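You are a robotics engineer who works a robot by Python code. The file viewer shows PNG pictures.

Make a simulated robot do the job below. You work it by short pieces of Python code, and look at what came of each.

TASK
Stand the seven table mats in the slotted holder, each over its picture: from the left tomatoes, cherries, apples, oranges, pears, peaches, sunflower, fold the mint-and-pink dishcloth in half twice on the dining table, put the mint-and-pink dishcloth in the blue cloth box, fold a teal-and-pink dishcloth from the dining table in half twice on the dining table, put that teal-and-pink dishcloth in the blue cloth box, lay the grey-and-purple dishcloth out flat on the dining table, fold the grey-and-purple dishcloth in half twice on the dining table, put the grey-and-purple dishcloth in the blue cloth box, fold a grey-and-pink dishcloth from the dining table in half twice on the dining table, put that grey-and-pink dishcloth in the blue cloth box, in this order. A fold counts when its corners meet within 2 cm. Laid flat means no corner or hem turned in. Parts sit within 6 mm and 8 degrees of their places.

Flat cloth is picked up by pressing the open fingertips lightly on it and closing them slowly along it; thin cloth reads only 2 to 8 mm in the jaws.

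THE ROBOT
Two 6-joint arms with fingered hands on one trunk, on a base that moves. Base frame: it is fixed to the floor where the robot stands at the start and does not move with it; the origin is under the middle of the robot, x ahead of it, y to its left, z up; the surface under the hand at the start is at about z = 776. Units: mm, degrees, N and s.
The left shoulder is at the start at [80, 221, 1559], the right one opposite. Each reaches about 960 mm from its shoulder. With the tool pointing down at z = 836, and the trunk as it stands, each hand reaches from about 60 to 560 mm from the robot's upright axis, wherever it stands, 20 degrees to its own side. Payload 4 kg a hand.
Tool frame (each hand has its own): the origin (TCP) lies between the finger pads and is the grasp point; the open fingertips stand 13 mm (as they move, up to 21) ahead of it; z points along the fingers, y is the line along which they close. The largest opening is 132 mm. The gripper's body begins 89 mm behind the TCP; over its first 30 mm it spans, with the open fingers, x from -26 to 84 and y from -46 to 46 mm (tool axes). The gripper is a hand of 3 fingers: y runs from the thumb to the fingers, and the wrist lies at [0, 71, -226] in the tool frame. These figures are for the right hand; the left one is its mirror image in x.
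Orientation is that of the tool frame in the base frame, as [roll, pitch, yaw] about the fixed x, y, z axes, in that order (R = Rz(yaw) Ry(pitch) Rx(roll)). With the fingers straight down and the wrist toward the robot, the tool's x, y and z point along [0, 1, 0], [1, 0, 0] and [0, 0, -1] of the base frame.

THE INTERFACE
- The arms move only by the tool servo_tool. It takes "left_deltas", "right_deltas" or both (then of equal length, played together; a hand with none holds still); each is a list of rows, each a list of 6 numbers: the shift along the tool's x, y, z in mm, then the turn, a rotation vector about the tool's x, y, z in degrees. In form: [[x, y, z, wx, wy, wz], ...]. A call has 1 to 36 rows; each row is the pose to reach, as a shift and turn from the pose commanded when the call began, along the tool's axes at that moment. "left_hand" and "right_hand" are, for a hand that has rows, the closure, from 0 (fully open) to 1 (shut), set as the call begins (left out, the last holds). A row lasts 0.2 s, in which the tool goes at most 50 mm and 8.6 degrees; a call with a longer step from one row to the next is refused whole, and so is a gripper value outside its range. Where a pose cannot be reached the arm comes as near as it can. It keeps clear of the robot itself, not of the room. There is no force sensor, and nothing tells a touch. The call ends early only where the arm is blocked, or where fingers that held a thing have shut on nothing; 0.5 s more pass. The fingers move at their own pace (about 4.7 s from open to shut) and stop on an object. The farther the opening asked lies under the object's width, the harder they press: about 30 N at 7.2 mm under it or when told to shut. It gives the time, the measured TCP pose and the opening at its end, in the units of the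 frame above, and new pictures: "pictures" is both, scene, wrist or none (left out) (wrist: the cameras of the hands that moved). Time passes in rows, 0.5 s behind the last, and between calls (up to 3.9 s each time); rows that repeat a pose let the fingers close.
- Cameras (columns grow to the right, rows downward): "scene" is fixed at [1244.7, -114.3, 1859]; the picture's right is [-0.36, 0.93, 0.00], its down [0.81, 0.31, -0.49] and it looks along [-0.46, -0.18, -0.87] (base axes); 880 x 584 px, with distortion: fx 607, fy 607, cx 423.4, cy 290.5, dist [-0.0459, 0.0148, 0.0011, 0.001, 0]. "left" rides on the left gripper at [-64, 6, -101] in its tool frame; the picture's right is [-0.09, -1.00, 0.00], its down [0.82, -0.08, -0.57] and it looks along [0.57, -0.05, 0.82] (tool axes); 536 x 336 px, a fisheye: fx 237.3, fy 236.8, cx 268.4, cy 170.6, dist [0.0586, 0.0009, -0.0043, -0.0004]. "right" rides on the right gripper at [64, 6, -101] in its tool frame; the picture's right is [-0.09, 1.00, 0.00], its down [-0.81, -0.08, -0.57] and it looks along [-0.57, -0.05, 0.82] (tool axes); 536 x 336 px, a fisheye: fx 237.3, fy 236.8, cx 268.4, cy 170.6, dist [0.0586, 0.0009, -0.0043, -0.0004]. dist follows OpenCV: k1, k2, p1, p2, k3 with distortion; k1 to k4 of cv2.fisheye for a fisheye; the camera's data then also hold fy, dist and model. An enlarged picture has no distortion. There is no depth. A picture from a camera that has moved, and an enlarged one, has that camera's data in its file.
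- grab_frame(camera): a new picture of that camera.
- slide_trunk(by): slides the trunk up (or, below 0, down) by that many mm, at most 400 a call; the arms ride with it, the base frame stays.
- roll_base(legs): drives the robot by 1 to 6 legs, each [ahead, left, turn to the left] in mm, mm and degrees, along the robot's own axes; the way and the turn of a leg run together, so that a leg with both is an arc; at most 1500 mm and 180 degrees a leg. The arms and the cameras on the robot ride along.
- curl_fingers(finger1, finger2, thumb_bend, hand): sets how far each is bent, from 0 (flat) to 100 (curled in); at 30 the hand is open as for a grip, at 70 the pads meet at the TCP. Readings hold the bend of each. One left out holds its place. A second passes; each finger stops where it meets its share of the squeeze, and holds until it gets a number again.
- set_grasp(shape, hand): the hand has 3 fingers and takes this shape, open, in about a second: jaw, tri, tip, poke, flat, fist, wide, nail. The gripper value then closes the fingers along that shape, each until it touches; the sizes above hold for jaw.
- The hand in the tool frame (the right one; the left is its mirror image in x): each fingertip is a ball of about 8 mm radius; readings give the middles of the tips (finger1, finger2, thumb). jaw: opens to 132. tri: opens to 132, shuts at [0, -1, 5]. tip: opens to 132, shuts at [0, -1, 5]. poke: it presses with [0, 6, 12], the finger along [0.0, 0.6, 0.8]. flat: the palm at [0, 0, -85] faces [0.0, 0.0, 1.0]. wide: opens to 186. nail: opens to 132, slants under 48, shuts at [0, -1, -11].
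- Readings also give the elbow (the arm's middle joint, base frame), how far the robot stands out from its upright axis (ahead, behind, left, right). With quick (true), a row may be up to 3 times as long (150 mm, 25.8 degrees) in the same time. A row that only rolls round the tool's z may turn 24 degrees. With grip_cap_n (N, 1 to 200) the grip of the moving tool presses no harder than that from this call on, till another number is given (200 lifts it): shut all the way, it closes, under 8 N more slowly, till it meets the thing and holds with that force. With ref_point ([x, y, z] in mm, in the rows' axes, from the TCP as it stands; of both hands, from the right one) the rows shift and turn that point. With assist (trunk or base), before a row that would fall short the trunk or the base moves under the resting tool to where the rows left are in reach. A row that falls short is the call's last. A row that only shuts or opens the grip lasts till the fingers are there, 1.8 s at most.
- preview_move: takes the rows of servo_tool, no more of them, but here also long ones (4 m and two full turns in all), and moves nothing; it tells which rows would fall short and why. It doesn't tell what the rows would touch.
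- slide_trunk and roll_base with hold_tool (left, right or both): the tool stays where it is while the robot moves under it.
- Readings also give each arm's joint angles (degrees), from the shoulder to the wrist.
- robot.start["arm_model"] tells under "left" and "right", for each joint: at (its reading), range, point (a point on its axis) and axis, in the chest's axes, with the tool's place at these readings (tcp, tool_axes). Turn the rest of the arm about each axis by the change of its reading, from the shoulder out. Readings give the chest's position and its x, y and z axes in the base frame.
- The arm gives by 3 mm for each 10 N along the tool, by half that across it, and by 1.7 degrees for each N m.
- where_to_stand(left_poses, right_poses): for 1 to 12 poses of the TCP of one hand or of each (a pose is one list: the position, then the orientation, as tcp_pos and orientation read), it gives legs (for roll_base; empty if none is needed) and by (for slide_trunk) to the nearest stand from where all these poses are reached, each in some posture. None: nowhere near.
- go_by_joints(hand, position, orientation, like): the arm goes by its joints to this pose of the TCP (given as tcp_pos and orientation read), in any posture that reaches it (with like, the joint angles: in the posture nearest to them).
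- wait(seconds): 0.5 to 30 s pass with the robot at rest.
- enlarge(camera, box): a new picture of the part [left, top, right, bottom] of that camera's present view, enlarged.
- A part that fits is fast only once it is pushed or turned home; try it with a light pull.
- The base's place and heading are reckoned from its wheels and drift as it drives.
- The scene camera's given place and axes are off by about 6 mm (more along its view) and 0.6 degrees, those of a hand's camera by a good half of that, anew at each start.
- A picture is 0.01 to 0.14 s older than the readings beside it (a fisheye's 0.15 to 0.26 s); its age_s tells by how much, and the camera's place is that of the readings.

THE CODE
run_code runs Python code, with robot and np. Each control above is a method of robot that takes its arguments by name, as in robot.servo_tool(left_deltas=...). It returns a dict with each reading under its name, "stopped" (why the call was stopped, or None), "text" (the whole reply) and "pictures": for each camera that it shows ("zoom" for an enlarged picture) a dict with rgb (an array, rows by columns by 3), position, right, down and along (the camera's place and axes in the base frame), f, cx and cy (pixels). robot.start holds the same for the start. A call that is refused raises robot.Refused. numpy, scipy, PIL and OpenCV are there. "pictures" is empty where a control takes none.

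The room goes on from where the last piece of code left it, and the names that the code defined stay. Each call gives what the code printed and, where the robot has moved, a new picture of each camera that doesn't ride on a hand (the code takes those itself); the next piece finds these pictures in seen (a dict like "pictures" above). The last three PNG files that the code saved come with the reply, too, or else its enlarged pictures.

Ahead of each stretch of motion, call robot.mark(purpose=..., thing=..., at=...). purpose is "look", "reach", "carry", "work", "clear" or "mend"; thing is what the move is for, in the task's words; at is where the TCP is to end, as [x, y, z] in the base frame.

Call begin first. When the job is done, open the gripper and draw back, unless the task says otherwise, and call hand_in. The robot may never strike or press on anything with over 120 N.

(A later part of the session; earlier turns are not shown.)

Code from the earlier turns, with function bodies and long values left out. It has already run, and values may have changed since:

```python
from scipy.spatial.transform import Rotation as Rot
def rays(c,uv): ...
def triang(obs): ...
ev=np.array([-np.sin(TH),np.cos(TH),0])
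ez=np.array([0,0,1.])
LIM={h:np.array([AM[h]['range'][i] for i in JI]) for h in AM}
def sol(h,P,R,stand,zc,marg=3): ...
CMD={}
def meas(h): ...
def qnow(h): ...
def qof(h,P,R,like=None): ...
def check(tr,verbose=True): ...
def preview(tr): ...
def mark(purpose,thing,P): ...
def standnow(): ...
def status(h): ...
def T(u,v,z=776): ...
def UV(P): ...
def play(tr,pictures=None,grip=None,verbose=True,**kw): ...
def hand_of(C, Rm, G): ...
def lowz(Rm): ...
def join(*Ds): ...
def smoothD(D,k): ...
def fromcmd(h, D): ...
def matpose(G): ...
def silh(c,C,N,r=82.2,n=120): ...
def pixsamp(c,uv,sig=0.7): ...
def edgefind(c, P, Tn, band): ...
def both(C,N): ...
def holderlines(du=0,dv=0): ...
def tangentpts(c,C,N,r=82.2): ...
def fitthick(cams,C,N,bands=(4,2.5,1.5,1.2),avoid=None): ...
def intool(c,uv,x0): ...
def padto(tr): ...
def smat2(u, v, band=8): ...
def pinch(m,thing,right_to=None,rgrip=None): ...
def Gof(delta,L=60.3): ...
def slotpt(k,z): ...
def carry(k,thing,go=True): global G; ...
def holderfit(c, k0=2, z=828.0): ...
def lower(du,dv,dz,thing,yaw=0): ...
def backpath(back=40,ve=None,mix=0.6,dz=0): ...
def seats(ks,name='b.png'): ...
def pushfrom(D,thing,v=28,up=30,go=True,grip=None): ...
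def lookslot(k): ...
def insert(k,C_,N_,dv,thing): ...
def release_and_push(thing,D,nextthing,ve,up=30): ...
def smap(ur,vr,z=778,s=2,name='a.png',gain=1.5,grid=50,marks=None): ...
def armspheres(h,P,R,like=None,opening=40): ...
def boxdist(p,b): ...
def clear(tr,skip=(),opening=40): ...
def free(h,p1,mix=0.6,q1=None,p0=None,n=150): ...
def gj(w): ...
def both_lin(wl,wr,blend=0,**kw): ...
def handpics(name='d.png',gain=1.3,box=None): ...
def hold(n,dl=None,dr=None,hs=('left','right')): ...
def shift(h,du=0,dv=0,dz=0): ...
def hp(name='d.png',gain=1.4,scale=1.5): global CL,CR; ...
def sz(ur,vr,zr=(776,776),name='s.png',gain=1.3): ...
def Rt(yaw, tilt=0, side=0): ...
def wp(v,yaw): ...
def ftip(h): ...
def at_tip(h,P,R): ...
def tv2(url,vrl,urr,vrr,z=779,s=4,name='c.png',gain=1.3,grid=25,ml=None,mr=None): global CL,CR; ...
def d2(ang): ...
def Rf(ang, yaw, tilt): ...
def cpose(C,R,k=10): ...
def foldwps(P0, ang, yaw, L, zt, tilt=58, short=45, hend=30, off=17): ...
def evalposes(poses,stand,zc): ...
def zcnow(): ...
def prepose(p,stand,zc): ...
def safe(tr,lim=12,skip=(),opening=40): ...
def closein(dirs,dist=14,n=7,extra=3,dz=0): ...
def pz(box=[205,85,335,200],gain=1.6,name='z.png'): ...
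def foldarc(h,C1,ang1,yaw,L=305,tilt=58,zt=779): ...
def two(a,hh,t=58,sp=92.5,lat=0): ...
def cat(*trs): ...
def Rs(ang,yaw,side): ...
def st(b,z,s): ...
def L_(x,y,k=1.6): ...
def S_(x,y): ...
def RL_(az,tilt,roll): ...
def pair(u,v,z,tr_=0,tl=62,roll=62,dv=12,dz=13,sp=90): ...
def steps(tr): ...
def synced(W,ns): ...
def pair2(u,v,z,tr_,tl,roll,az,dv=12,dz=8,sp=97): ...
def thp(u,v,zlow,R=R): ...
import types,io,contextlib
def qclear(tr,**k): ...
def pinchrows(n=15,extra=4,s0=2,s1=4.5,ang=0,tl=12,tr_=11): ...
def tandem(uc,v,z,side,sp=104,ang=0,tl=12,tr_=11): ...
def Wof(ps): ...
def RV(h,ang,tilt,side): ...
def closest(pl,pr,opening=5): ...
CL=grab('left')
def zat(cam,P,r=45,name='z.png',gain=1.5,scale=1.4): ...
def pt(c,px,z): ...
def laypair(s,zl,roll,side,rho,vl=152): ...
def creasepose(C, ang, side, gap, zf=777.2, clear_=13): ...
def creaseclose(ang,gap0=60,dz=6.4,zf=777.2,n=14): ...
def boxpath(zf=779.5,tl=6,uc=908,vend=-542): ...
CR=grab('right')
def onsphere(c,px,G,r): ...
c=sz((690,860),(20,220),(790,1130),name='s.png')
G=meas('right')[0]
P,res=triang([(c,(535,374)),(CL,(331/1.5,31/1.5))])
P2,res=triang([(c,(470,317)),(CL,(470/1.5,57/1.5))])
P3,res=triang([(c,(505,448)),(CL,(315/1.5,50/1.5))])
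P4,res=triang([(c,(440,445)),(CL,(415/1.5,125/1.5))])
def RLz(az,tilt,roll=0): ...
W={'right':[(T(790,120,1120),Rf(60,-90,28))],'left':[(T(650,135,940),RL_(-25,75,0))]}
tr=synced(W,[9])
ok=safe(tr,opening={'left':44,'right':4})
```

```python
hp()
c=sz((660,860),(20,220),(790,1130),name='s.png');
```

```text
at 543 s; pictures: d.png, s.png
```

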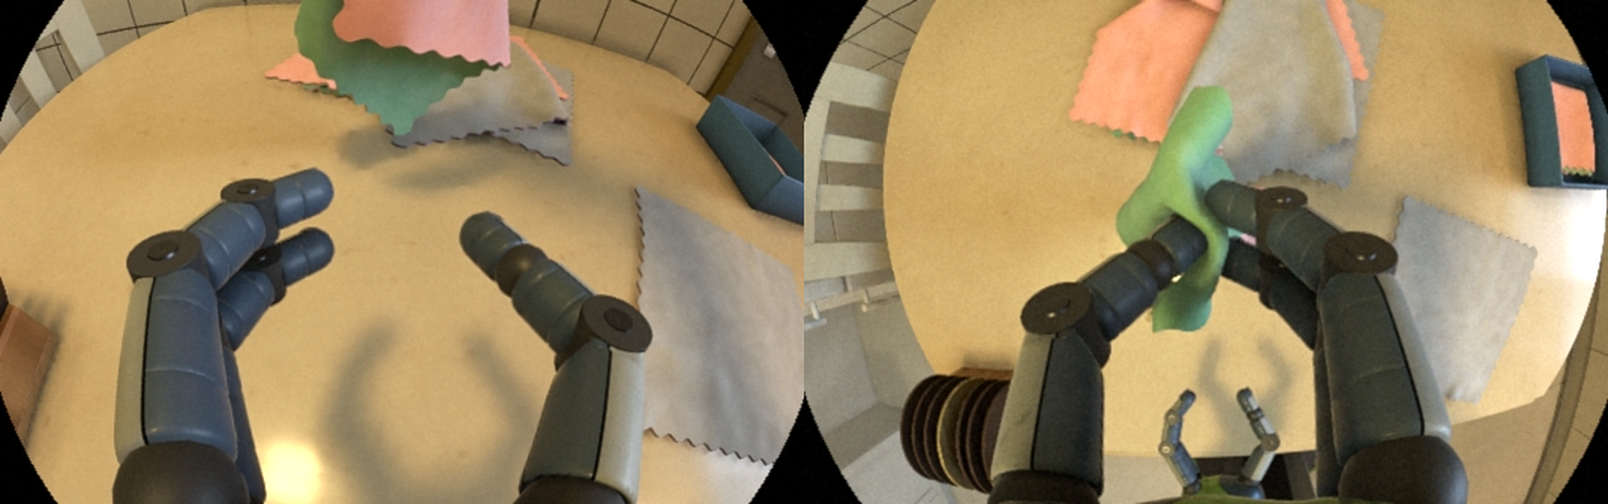

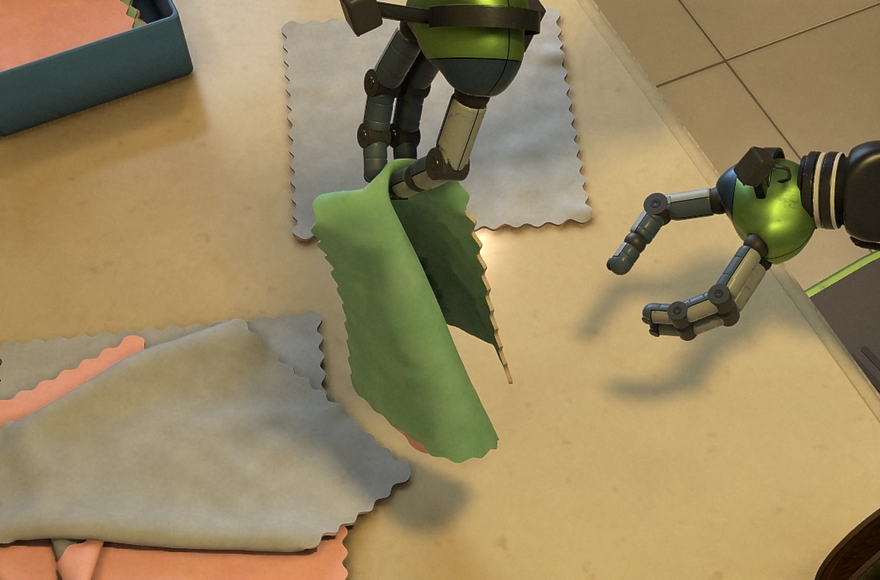

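```python
for rot,uu,vv,ex in ((45,810,90,0),(45,810,90,8),(50,810,90,10),(55,810,90,14),(45,830,90,0)):
    R=Rot.from_rotvec(-np.radians(ex)*ev).as_matrix()@Rf(rot,-90,26)
    print(rot,uu,ex,sol('right',T(uu,vv,1120),R,standnow(),zcnow(),marg=0))
```

```text
45 810 0 None
45 810 8 None
50 810 10 None
55 810 14 None
45 830 0 None
at 543 s; pictures: none, as the robot has not moved
```

```python
print(LIM['right'].T)
for rot,uu,vv,ex in ((45,790,90,0),(45,790,90,10),(45,810,90,10),(50,790,90,15),(55,790,110,20),(35,790,110,8)):
    R=Rot.from_rotvec(-np.radians(ex)*ev).as_matrix()@Rf(rot,-90,26)
    print(rot,uu,ex,qof('right',T(uu,vv,1120),R,qnow('right')))
```

```text
[[-107.  -66.    2. -164. -115. -172.]
 [ 107.  124.  147.  164.  115.  172.]]
45 790 0 [  -6.7   43.5   87.8   56.1 -119.    83.7]
45 790 10 [  -7.6   38.7   96.    50.7 -116.1   77.3]
45 810 10 [  -7.    41.    91.3   50.1 -114.9   75. ]
50 790 15 [  -7.6   37.6   97.6   49.2 -117.4   70.2]
55 790 20 [  -9.9   37.2   97.7   46.  -117.1   63.5]
35 790 8 [ -10.6   37.9   97.4   46.6 -109.4   86.5]
at 543 s; pictures: none, as the robot has not moved
```

```python
R=Rot.from_rotvec(-np.radians(9)*ev).as_matrix()@Rf(38,-90,24)
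W={'right':[(T(792,90,1120),R)],'left':[(T(650,150,945),RL_(-33,76,0))]}
tr=synced(W,[7]); ok=safe(tr,opening={'left':44,'right':4}); check(tr)
if ok:
    mark('reach','teal-and-pink dishcloth',T(735,85,936))
    play(tr)
```

```text
clear: {'col left': 43, 'mats left': -2}
right 7 rows; q end [  -8.5   38.7   96.5   48.3 -113.4   84.1] min [ -16.2   35.5   96.5   28.1 -113.4   84.1] max [ -8.5  38.7 102.8  48.3 -97.1 114.7] maxstep 6.6 elbow/wrist end [ 474.1  -95.8 1102.5  731.3  -22.3 1319. ] low z [1088.1 1318.1]
left 7 rows; q end [  2.3  -5.4 102.6  78.6 -85.3  17.3] min [-22.9 -21.8 102.6  58.3 -85.3  17.3] max [  2.3  -5.4 113.9  78.6 -33.   41.4] maxstep 12.4 elbow/wrist end [165.8 270.1 993.5 504.9 328.1 999.6] low z [993.5 983.2]
at 543 s; pictures: none, as the robot has not moved
```

```python
hp()
c=sz((660,860),(20,220),(790,1130),name='s.png');
```

```text
at 543 s; pictures: d.png, s.png
```

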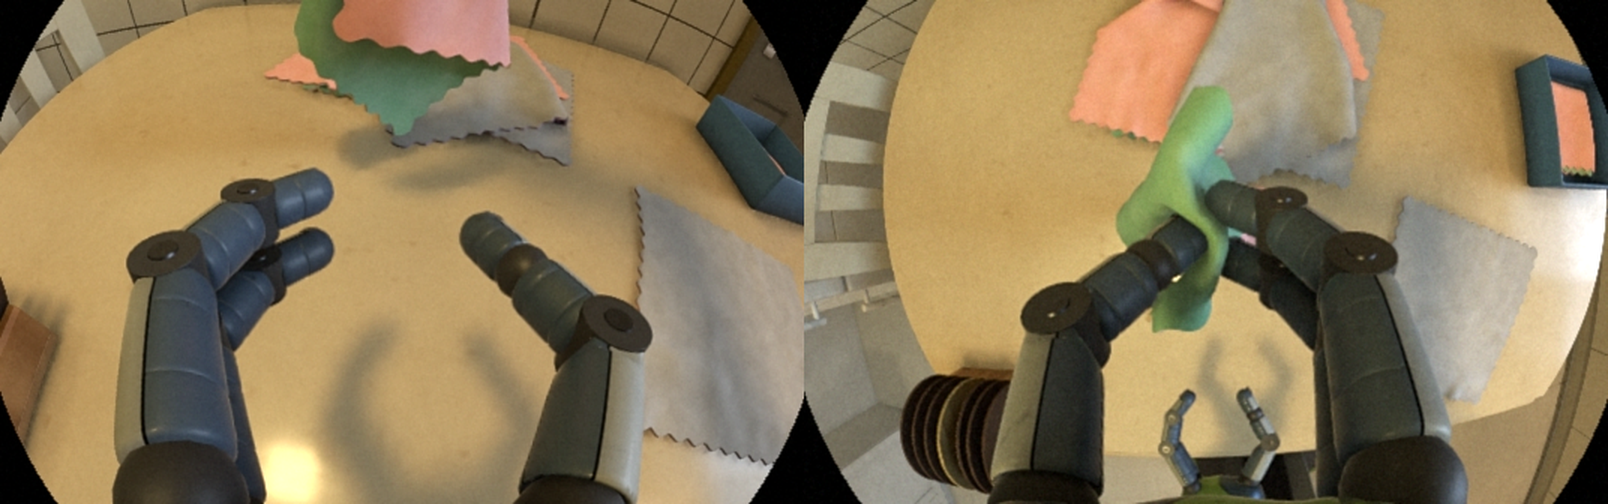

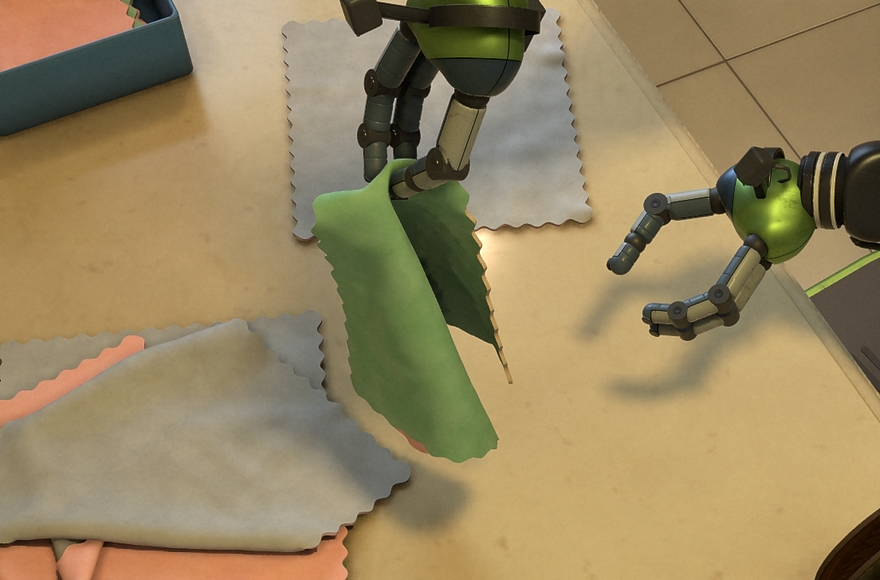

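```python
def quiet(f,*a,**k):
    with contextlib.redirect_stdout(io.StringIO()): return f(*a,**k)
best=None
for rot,ex in ((38,9),(35,11),(32,12),(30,12)):
    R=Rot.from_rotvec(-np.radians(ex)*ev).as_matrix()@Rf(rot,-90,24)
    W={'right':[(T(805,50,1120),R)],'left':[(T(665,112,945),RL_(-33,76,0))]}
    q=qof('right',*W['right'][0],qnow('right')); print(rot,ex,q)
    if q[4]>-112 and best is None: best=W
tr=synced(best,[7]); ok=safe(tr,opening={'left':44,'right':4})
if ok:
    mark('reach','teal-and-pink dishcloth',T(745,50,936))
    play(tr)
```

```text
38 9 [  -4.    39.1   95.7   50.4 -115.6   81.5]
35 11 [  -4.4   37.4   98.5   48.4 -113.    82.4]
32 12 [  -4.8   36.1  100.3   46.8 -110.8   83.9]
30 12 [  -5.1   35.7  101.1   46.  -109.6   85.4]
clear: {'col left': 49, 'mats left': 30}
right at [ 804.3   49.7 1120.6] err [-0.7 -0.3  0.6] ang [-0.  -0.   0.3] w 0.0 t 545.2
left at [663.7 111.9 945.3] err [-1.3 -0.1  0.3] ang [ 0.1 -0.3  0.2] w 44.4 t 545.2
at 545 s; pictures: scene
```

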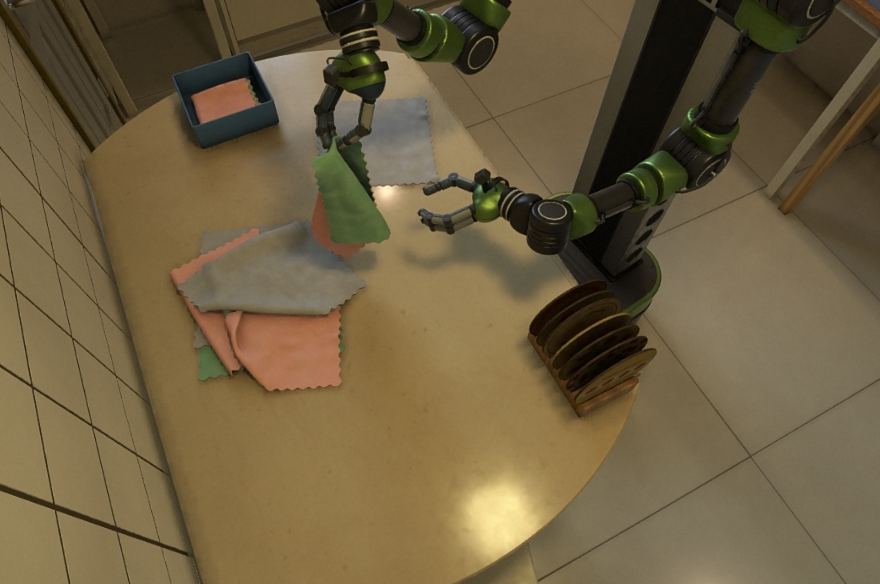

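```python
hp()
c=sz((680,880),(-30,170),(790,1130),name='s.png');
```

```text
at 547 s; pictures: d.png, s.png
```

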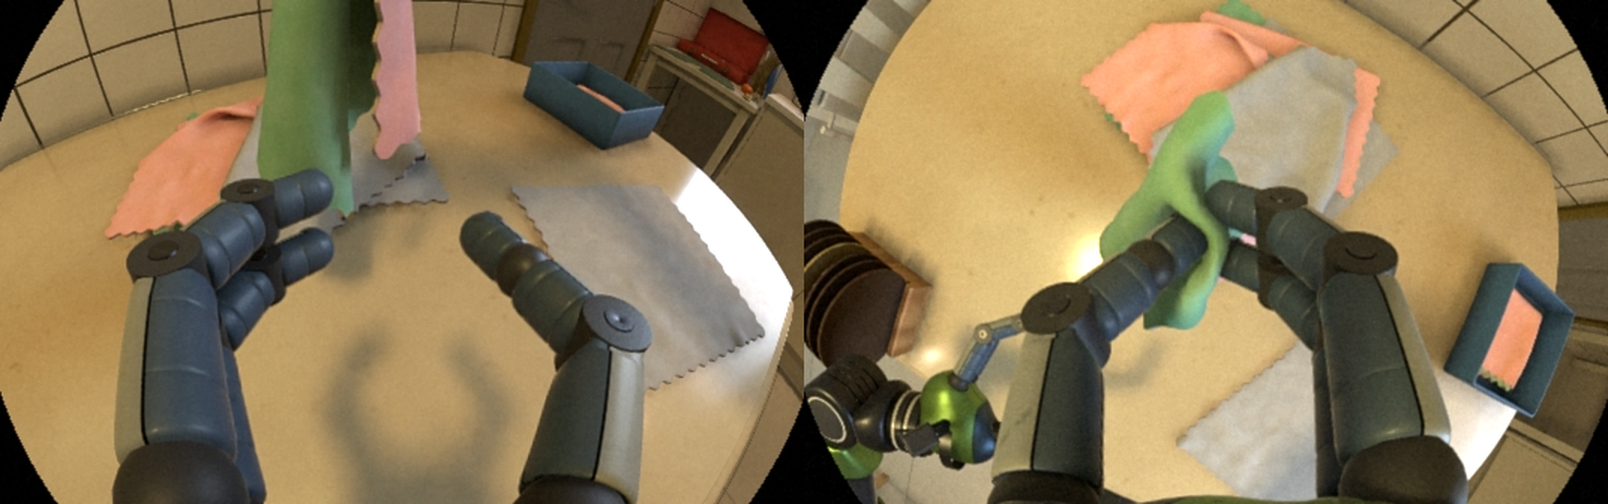

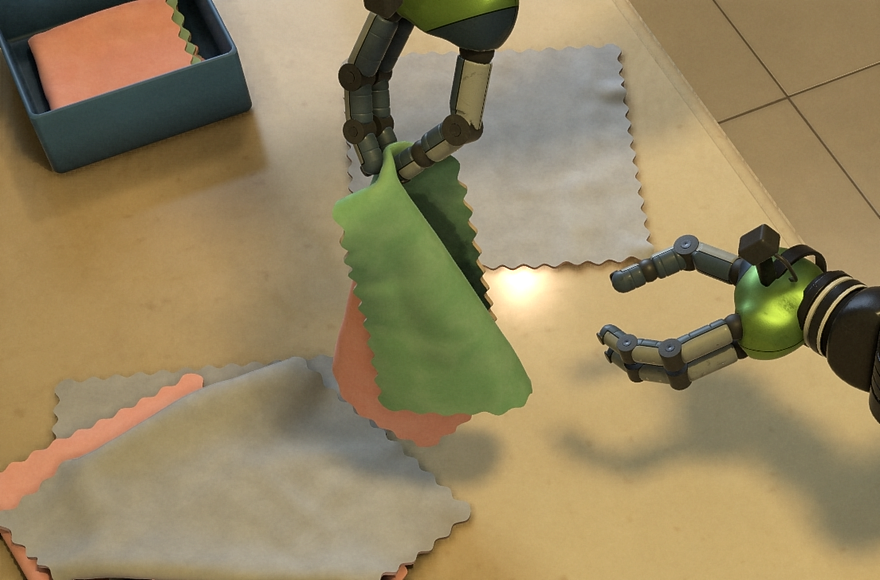

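```python
def rayplane(cam,px,c2,pa,pb):
    n=np.cross(rays(c2,pa)[0],rays(c2,pb)[0]); p=np.array(cam['position']); d=rays(cam,px)[0]
    return p+d*((np.array(c2['position'])-p)@n)/(d@n)
G=meas('right')[0]
for px in ((378,150),(376,95),(378,50),(378,0)):
    P=rayplane(CL,np.array(px)/1.5,c,(476,250),(493,318)); print(px,UV(P),np.linalg.norm(P-G).round())
P,res=triang([(c,(528,400)),(CL,(300/1.5,200/1.5))]); print('fold',UV(P),res)
for px in ((350,150),(258,150)):
    d=rays(CL,np.array(px)/1.5)[0]; p=np.array(CL['position']); print(px,[UV(p+d*t).round().tolist() for t in (190,210,230)])
print(UV(CL['position']))
Z=zat('left',T(765,55,930),70,gain=1.4,scale=1.6)
```

```text
(378, 150) [751.7  69.9 917.6] 211.0
(376, 95) [755.   71.1 951.2] 178.0
(378, 50) [757.   70.3 975.5] 154.0
(378, 0) [ 759.3   70.6 1000.5] 130.0
fold [751.4 121.6 897.2] [np.float64(2.187326853241766), np.float64(2.1873268532418755)]
(350, 150) [[743.0, 92.0, 929.0], [758.0, 85.0, 918.0], [774.0, 78.0, 907.0]]
(258, 150) [[759.0, 136.0, 933.0], [776.0, 134.0, 923.0], [793.0, 131.0, 913.0]]
[ 597.6  159.8 1030.6]
at 548 s; pictures: z.png
```

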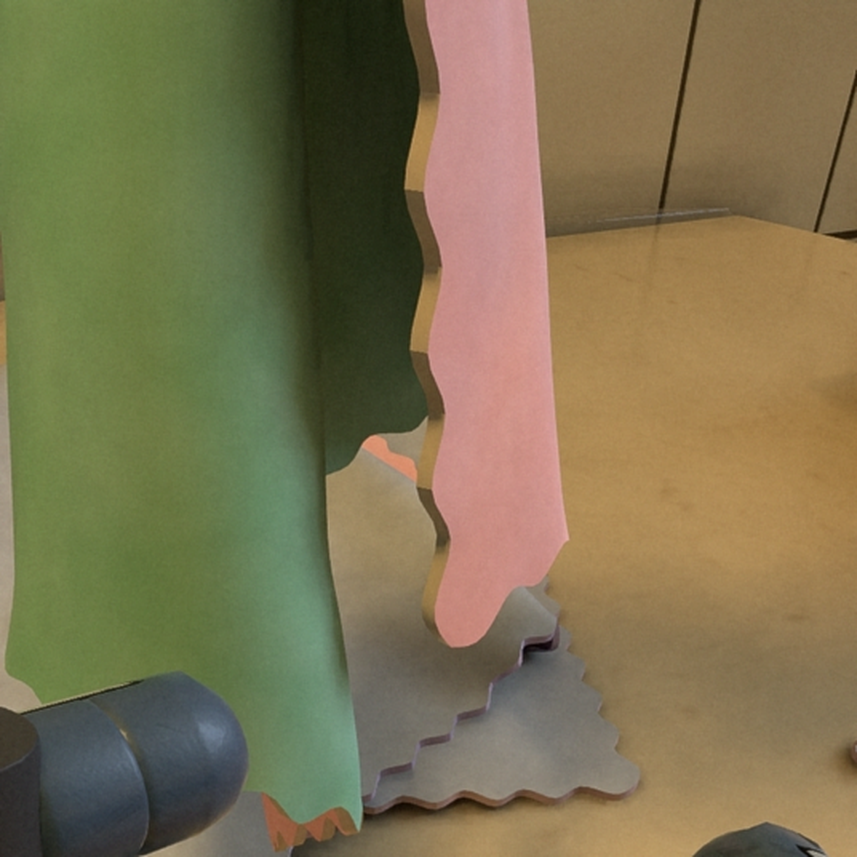

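```python
Rg=RL_(-38,80,0); Gc=T(764,47,932); Pg=Gc-5*Rg[:,2]
W={'left':[(Pg-70*Rg[:,2]-6*ez,Rg),(Pg,Rg)]}
tr=synced(W,[4,5]); ok=safe(tr,opening={'left':36,'right':4}); check(tr)
if ok:
    mark('reach','teal-and-pink dishcloth',Pg)
    play(tr,grip={'left':gj(36)})
```

```text
clear: {'mats left': 23}
left 9 rows; q end [-10.8  13.5  75.7  82.3 -75.3   7.5] min [-10.8  -2.9  75.7  78.3 -81.6   7.5] max [ -4.   13.5  99.6  82.3 -75.3  17.4] maxstep 4.4 elbow/wrist end [ 287.7  262.2 1014.8  628.6  242.4  972.1] low z [994.  972.1]
left at [759.8  49.2 933.5] err [-0.3 -0.8  0.6] ang [-0.  -0.2  0.2] w 35.8 t 550.0
at 550 s; pictures: scene
```

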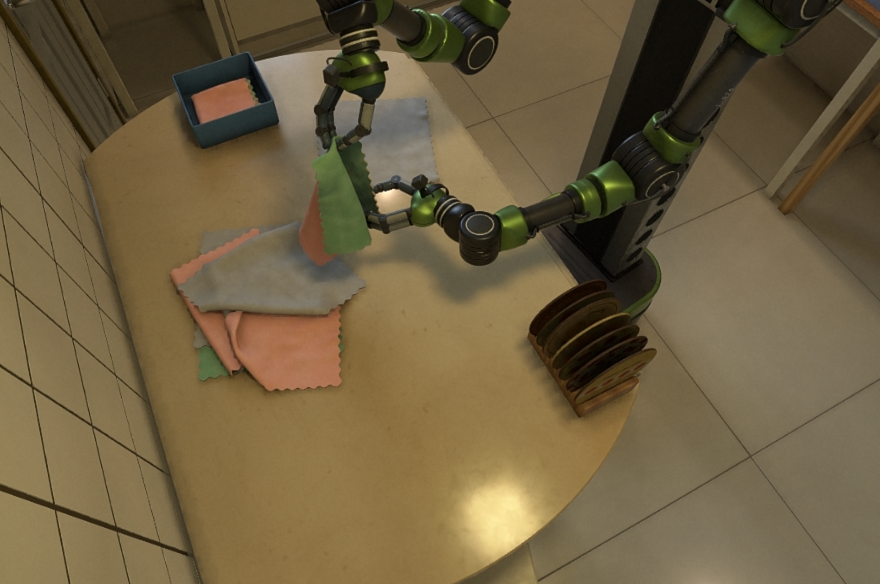

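```python
hp()
c=sz((680,880),(-30,170),(790,1130),name='s.png');
Z=zat('left',meas('left')[0],90,gain=1.4,scale=1.5)
```

```text
at 552 s; pictures: d.png, s.png, z.png
```

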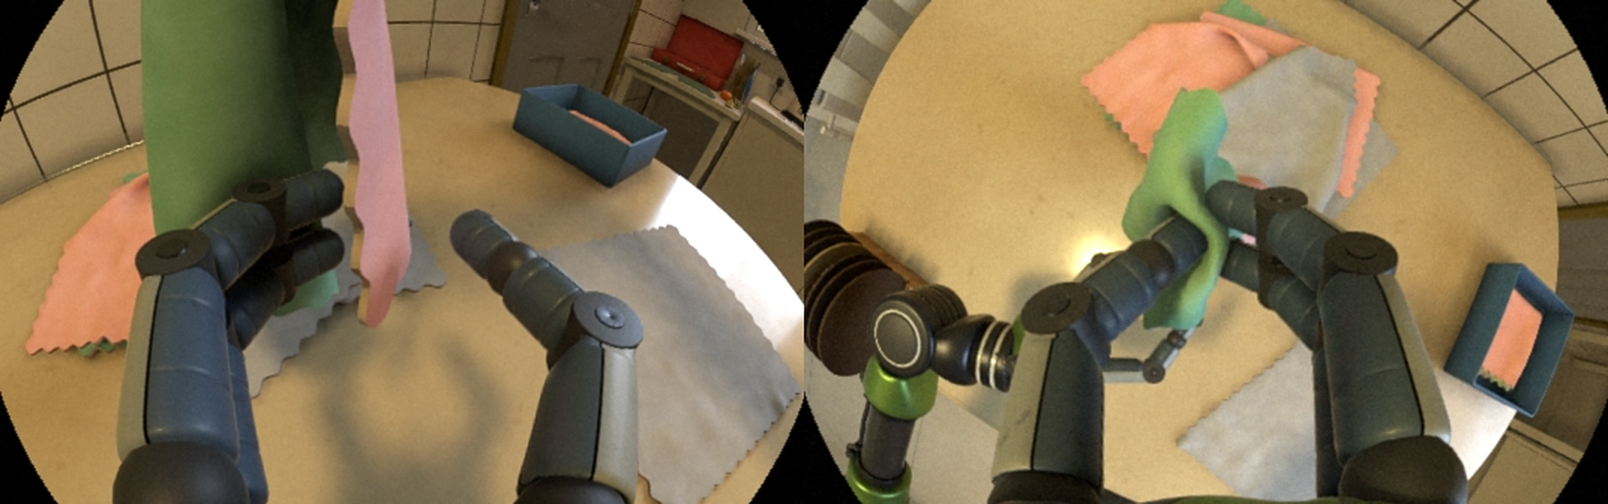

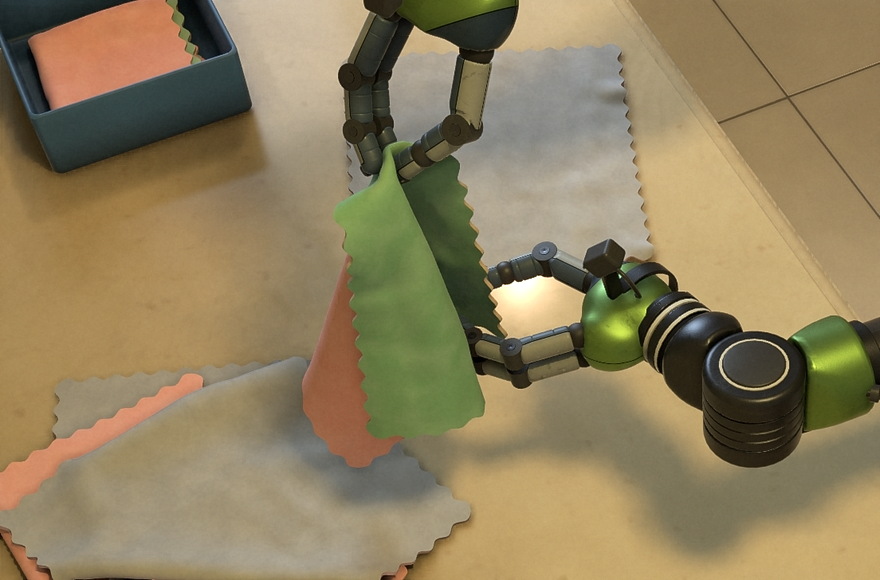

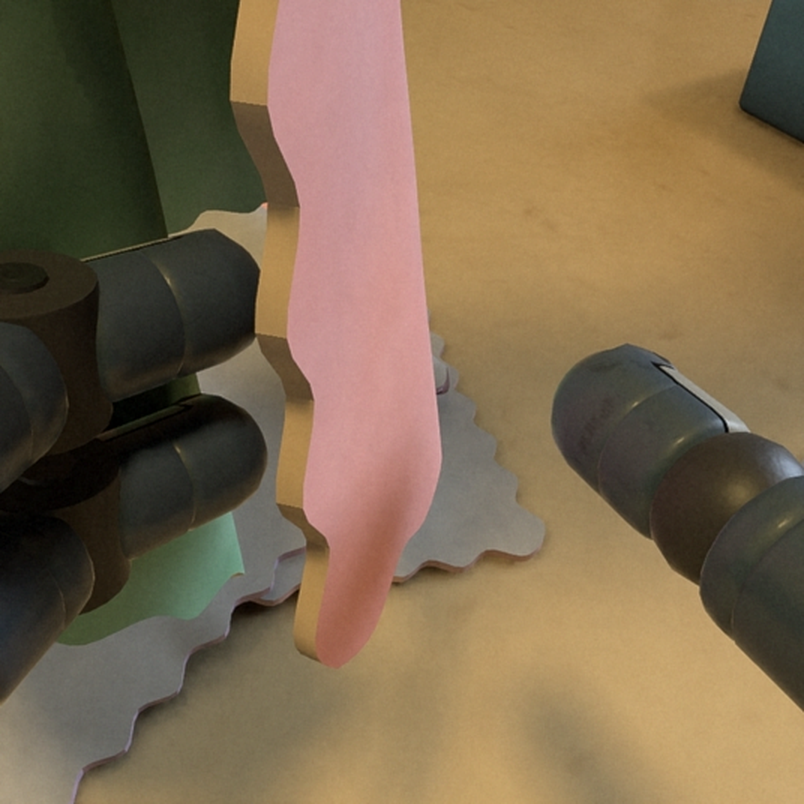

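```python
PLm,RLm=meas('left')
for px in ((366,322),(358,268),(346,205),(340,122)):
    P=rayplane(CL,np.array(px)/1.5,c,(478,250),(504,332)); print(px,UV(P),'tool',(RLm.T@(P-PLm)).round(1))
```

```text
(366, 322) [745.8  70.1 916.8] tool [ 20.5   7.8 -20.6]
(358, 268) [749.1  70.9 940. ] tool [ -2.7  10.5 -22.6]
(346, 205) [752.   72.5 960.4] tool [-23.   13.7 -24.7]
(340, 122) [754.7  72.3 980.7] tool [-43.3  15.2 -26. ]
at 552 s; pictures: none, as the robot has not moved
```

```python
play({'left':[CMD['left']]*2},grip={'left':1},grip_cap_n=10); status('left')
W={'left':[(T(745,110,985),RL_(-25,76,25)),(T(735,165,1075),RL_(-8,72,60)),(T(735,150,1150),RL_(0,72,85))],
   'right':[(T(785,10,1095),Rf(22,-90,42)),(T(745,-10,1040),Rf(15,-90,50)),(T(700,55,1000),Rf(15,-90,58))]}
for a,b in zip(W['left'],W['right']): print(np.linalg.norm(a[0]-b[0]).round())
tr=synced(W,[5,6,5]); ok=safe(tr,opening=4); check(tr); preview(tr)
```

```text
left at [759.6  49.4 933.3] err [-0.5 -0.7  0.4] ang [-0.  -0.2  0.2] w 0.0 t 554.3
left tips [[-12.8, 8.2, 7.1], [11.5, 6.1, 8.2], [-0.6, -4.6, 6.2]] low z [936.7 912.6 923.8] bend [69.0, 70.0, 70.0]
154.0
179.0
181.0
clear: {'arms': 54}
left 16 rows; q end [ -24.1   20.   124.2   -6.1 -112.3   15.6] min [ -24.1    5.8   78.1   -6.1 -112.3    8.2] max [ -9.1  20.  124.4  80.5 -74.3  24.4] maxstep 7.2 elbow/wrist end [ 321.3  222.3 1031.2  542.2  156.4 1286.6] low z [1001.2  978.6]
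right 16 rows; q end [-11.2  -4.4 122.1  41.7 -65.   71.8] min [ -11.2   -4.4  101.6   41.7 -110.1   71.8] max [  1.3  35.2 122.3  50.1 -65.   85.5] maxstep 5.1 elbow/wrist end [ 230.  -165.7  993.9  533.5  -63.1 1119.4] low z [ 993.9 1119.4]
every row is in reach
left fingertips at the last pose, as now bent (base frame): [[638.0, -399.0, 1157.0], [653.0, -380.0, 1153.0], [641.0, -387.0, 1144.0]]
right fingertips at the last pose, as now bent (base frame): [[556.0, -443.0, 1007.0], [544.0, -437.0, 987.0], [557.0, -425.0, 998.0]]
at 554 s; pictures: scene
```

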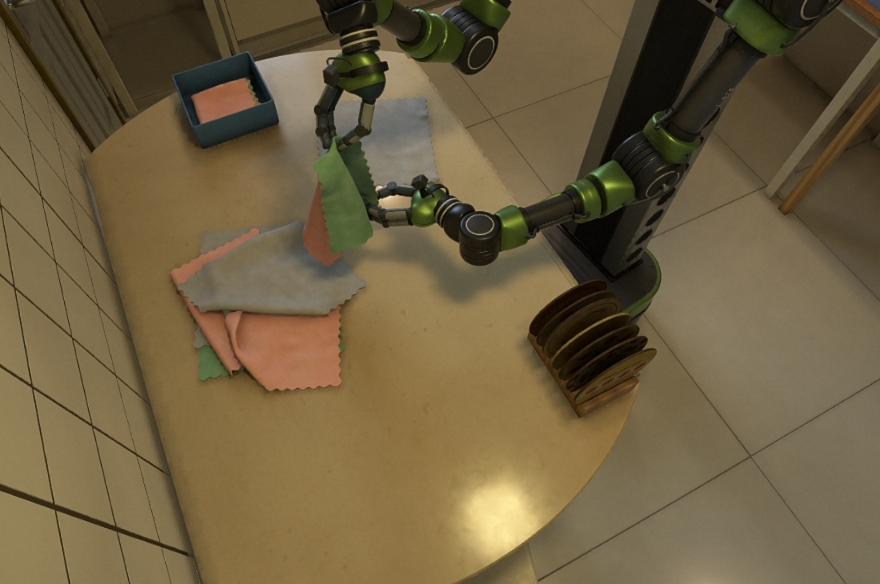

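```python
W['left'][1]=(T(738,165,1075),RL_(-8,75,60)); W['left'][2]=(T(740,150,1150),RL_(0,78,85))
tr=synced(W,[5,6,5]); ok=safe(tr,opening=4)
if ok:
    mark('work','teal-and-pink dishcloth',W['left'][-1][0])
    play(tr); status('left')
```

```text
clear: {'arms': 45}
left at [ 737.9  148.5 1147. ] err [-2.1 -1.5 -3. ] ang [0.5 0.  0.4] w 0.0 t 558.3
right at [ 700.9   55.2 1004.4] err [0.9 0.2 4.4] ang [0.1 0.9 0.3] w 0.0 t 558.3
left tips [[-11.8, 6.0, 5.6], [11.7, 5.1, 5.5], [0.5, -6.2, 5.6]] low z [1144.6 1141.9 1130.7] bend [71.0, 71.0, 70.0]
at 558 s; pictures: scene
```

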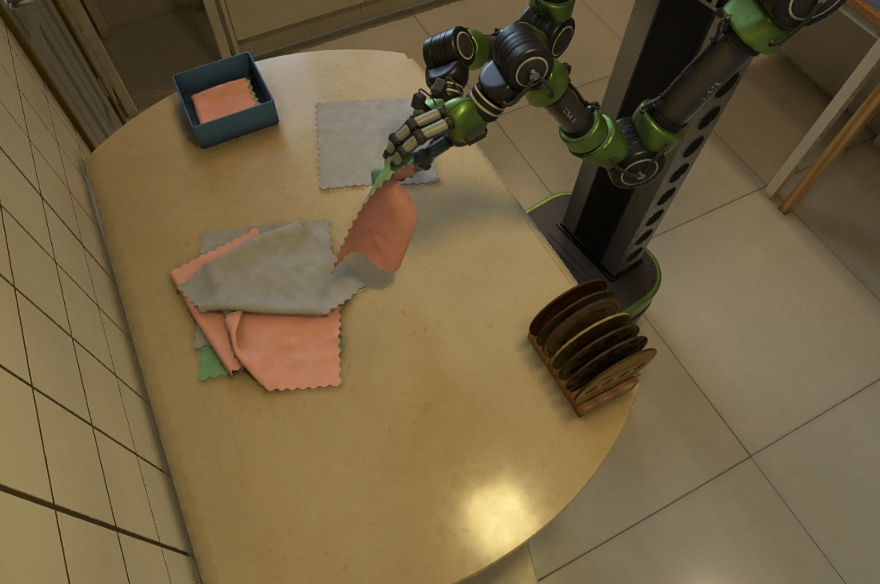

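```python
hp()
c=sz((640,840),(-10,220),(790,1160),name='s.png');
```

```text
at 560 s; pictures: d.png, s.png
```

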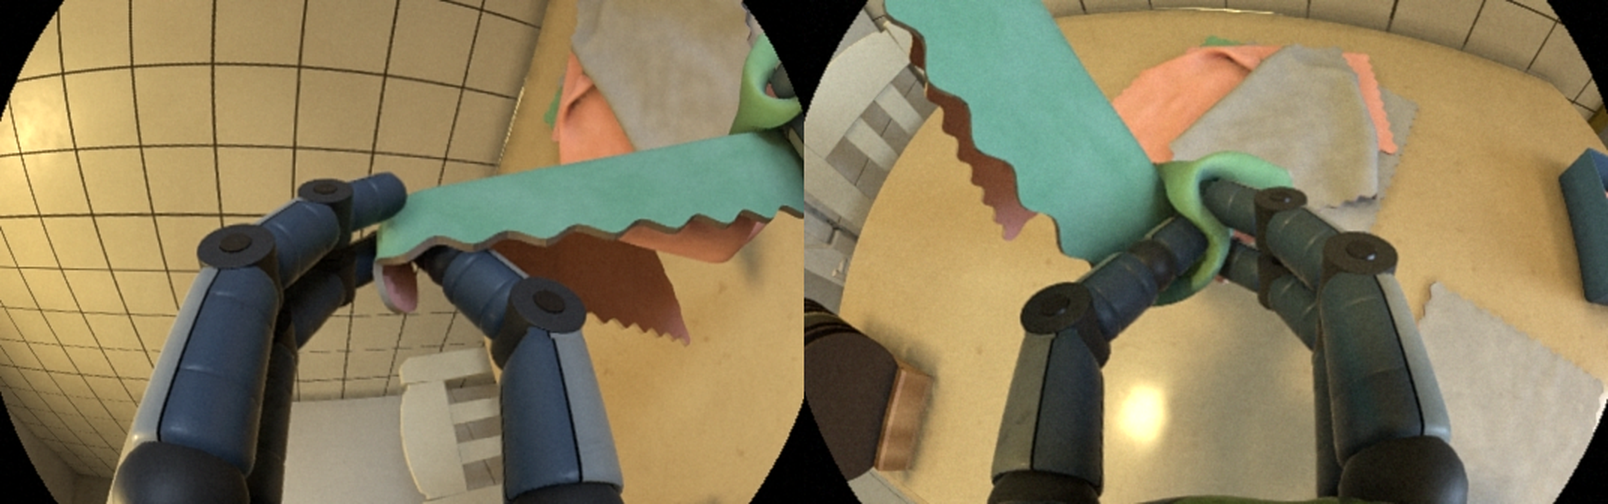

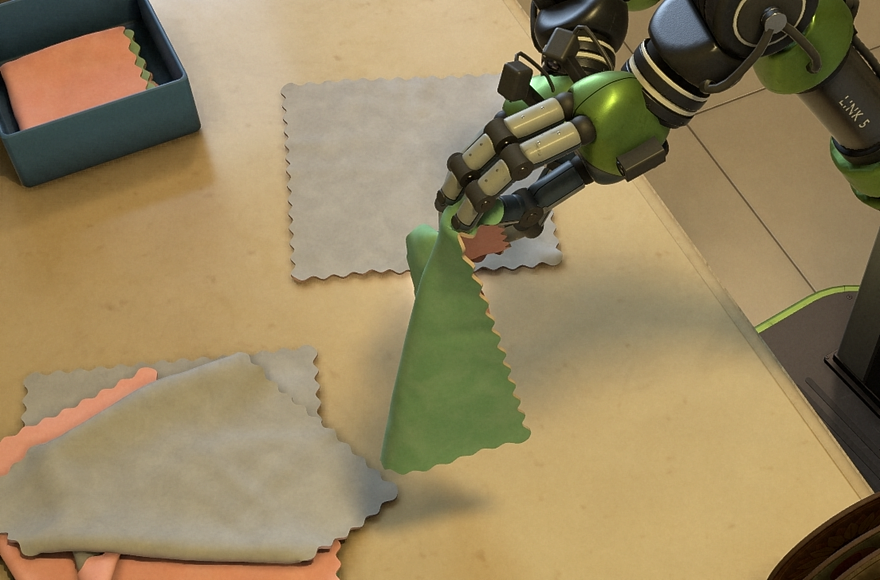

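```python
PR,RRq=CMD['right']
W={'right':[(PR+12*ez+8*ev,RRq),(PR-45*RRq[:,2]+5*ez,RRq),(T(625,30,940),Rf(20,-90,76))]}
tr=synced(W,[4,3,6]); ok=safe(tr,opening={'left':4,'right':44}); check(tr)
if ok:
    mark('reach','teal-and-pink dishcloth',T(720,90,930))
    play(tr,grip={'right':gj(48)},grip_cap_n=10); status('left')
```

```text
clear: {'col right': 38, 'arms': 28}
right 13 rows; q end [ -6.9 -23.3 116.7  72.6 -48.5  23.3] min [-12.6 -23.3 116.7  39.7 -68.7  23.3] max [ -6.9  -3.1 132.   72.6 -48.5  75.8] maxstep 14.8 elbow/wrist end [ 110.6 -196.9 1011.   443.5 -111.7  994.4] low z [993.8 994.4]
right at [624.5  30.8 940.6] err [-0.5  0.8  0.6] ang [-0.1 -0.1  0. ] w 48.5 t 564.3
left tips [[-11.8, 6.0, 5.6], [11.7, 5.1, 5.5], [0.5, -6.2, 5.6]] low z [1148.1 1145.2 1134.1] bend [70.0, 71.0, 70.0]
at 564 s; pictures: scene
```

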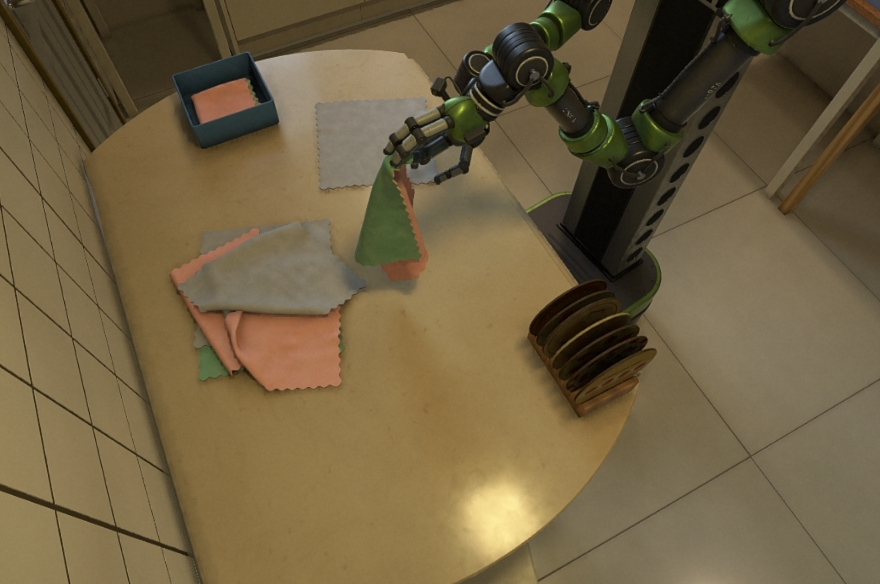

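```python
hp()
c=sz((640,840),(-10,220),(790,1160),name='s.png');
```

```text
at 567 s; pictures: d.png, s.png
```

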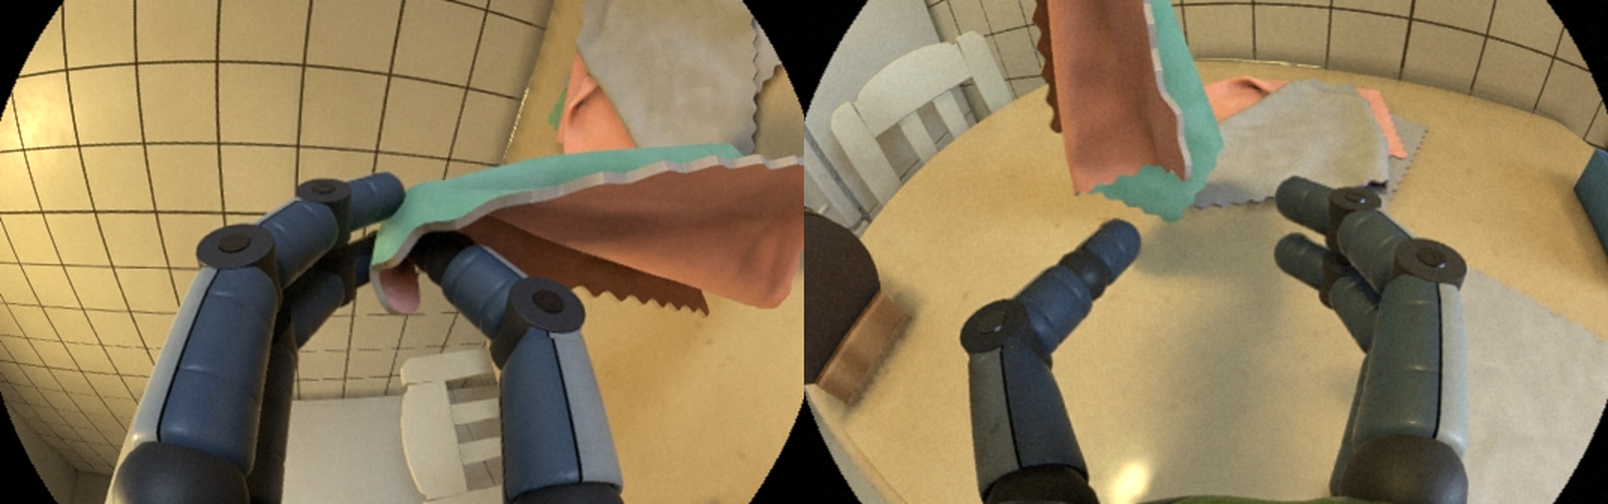

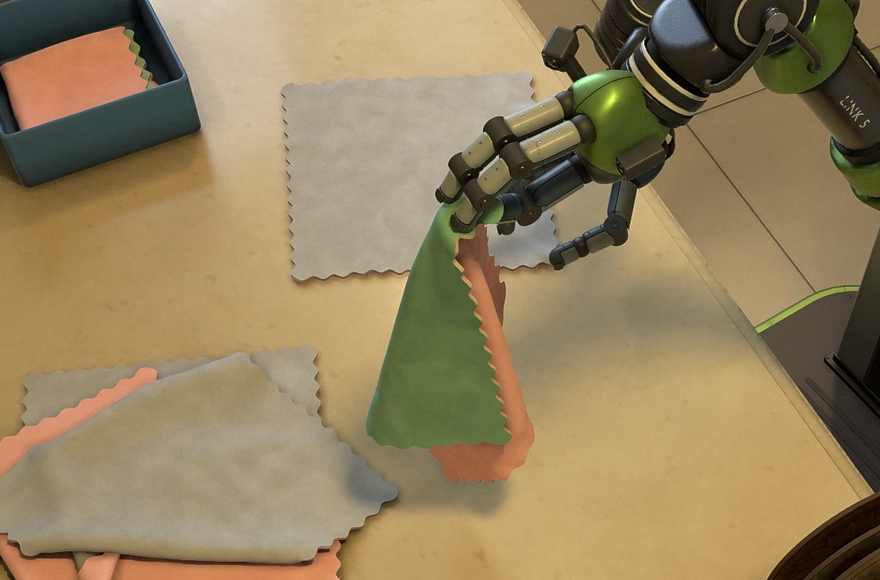

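```python
GL=meas('left')[0]
for px in ((1188,178),(1178,118),(1158,72),(1150,0)):
    q=((px[0]-804)/1.5,px[1]/1.5)
    P=rayplane(CR,q,c,(490,240),(505,300)); P2=rayplane(CR,q,CL,(610/1.5,173/1.5),(800/1.5,160/1.5)); print(px,UV(P),np.linalg.norm(P-GL).round(),UV(P2),np.linalg.norm(P2-GL).round())
print(UV(CR['position']))
Z=zat('right',T(730,100,915),75,gain=1.4,scale=1.6)
c2=sz((690,780),(70,140),(890,1000),name='s.png');
```

```text
(1188, 178) [670.   58.9 929.3] 249.0 [ 501.7  -24.2 1066.4] 306.0
(1178, 118) [675.1  61.7 958.4] 221.0 [ 446.9  -51.5 1085.5] 361.0
(1158, 72) [680.3  70.4 977.9] 199.0 [ 454.1  -52.1 1066.1] 359.0
(1150, 0) [ 685.    70.9 1008.1] 171.0 [826.3 145.4 985.7] 186.0
[ 546.1   -2.3 1030.2]
at 571 s; pictures: z.png, s.png
```

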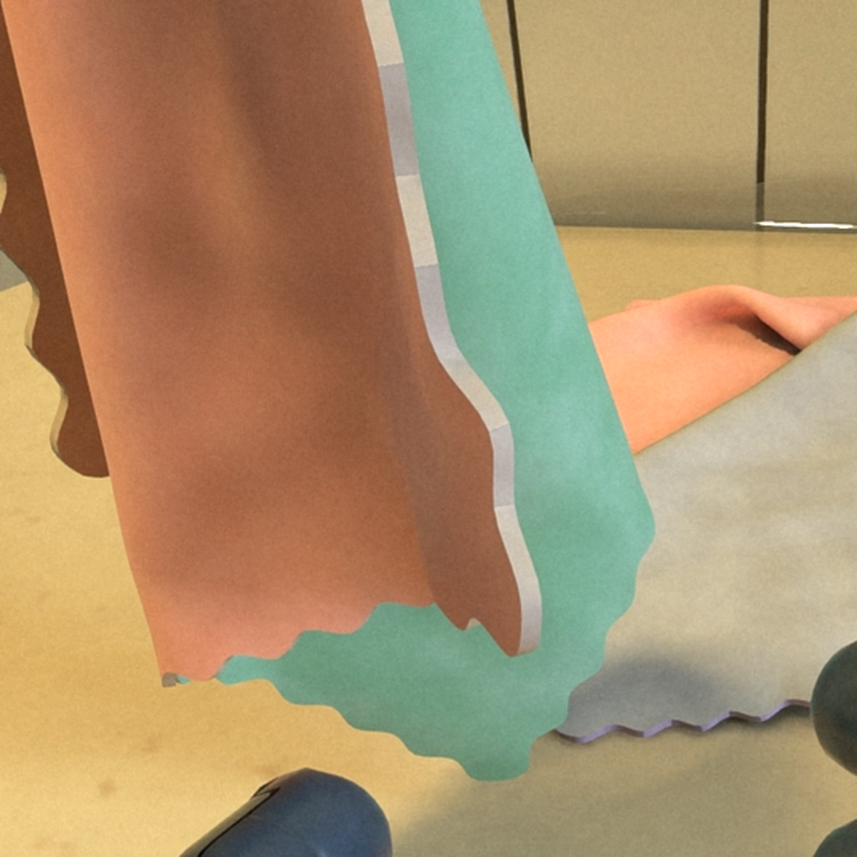

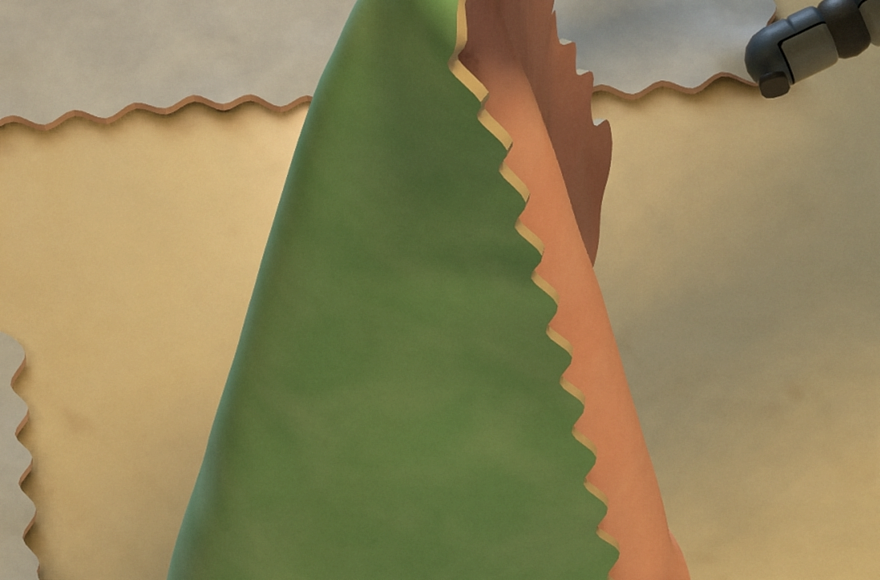

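```python
for a,b in (((606,124),(528,652)),((590,73),(505,510)),((574,43),(498,428)),((596,262),(436,605))):
    P,res=triang([(c2,a),(Z,np.array(b)/1.6)]); print(UV(P),np.round(res,1),np.linalg.norm(P-GL).round())
P,res=triang([(c,(533,435)),(Z,np.array((170,683))/1.6)]); print('fold',UV(P),np.round(res,1))
P,res=triang([(c,(470,482)),(Z,np.array((495,778))/1.6)]); print('low',UV(P),np.round(res,1),np.linalg.norm(P-GL).round())
P,res=triang([(c,(510,440)),(Z,np.array((75,470))/1.6)]); print('A',UV(P),np.round(res,1),np.linalg.norm(P-GL).round())
```

```text
[666.1  58.7 930.5] [0. 0.] 249.0
[669.2  58.6 952.7] [1.5 1.5] 229.0
[671.9  57.4 963.9] [3.1 3.1] 219.0
[687.5  89.3 917.6] [3.2 3.2] 246.0
fold [702.7 178.1 871.7] [5. 5.]
low [758.9 141.  788.9] [15.5 15.5] 362.0
A [730.4 199.9 911.1] [0.5 0.5] 245.0
at 571 s; pictures: none, as the robot has not moved
```

```python
Rg=Rf(40,-90,75); Gc=T(686,76,946); Pg=Gc-5*Rg[:,2]
W={'right':[(Pg-62*Rg[:,2]-10*ez,Rg),(Pg,Rg)]}
tr=synced(W,[4,4]); ok=safe(tr,opening={'left':4,'right':44}); check(tr)
if ok:
    mark('reach','teal-and-pink dishcloth',Pg)
    play(tr,grip={'right':gj(42)})
```

```text
clear: {'col right': 25}
right 8 rows; q end [ -0.5  -5.7 103.9  75.9 -75.4  21.4] min [ -3.9 -22.2 103.9  73.7 -81.5  20.4] max [  5.7  -5.7 116.5  77.  -54.9  22.3] maxstep 11.6 elbow/wrist end [ 220.2 -169.   993.8  560.8 -121.6 1005.6] low z [993.8 997.6]
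right at [681.5  73.2 947.9] err [-0.8  0.3  0.6] ang [0.1 0.  0.1] w 41.3 t 573.1
at 573 s; pictures: scene
```

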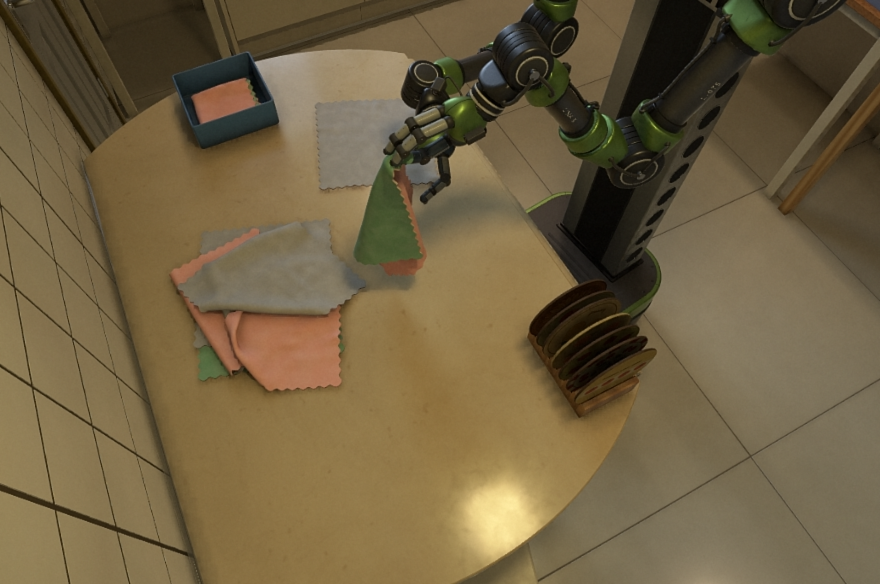

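```python
hp()
c2=sz((650,760),(30,140),(890,1000),name='s.png');
Z=zat('right',meas('right')[0],90,gain=1.4,scale=1.5)
```

```text
at 574 s; pictures: d.png, s.png, z.png
```

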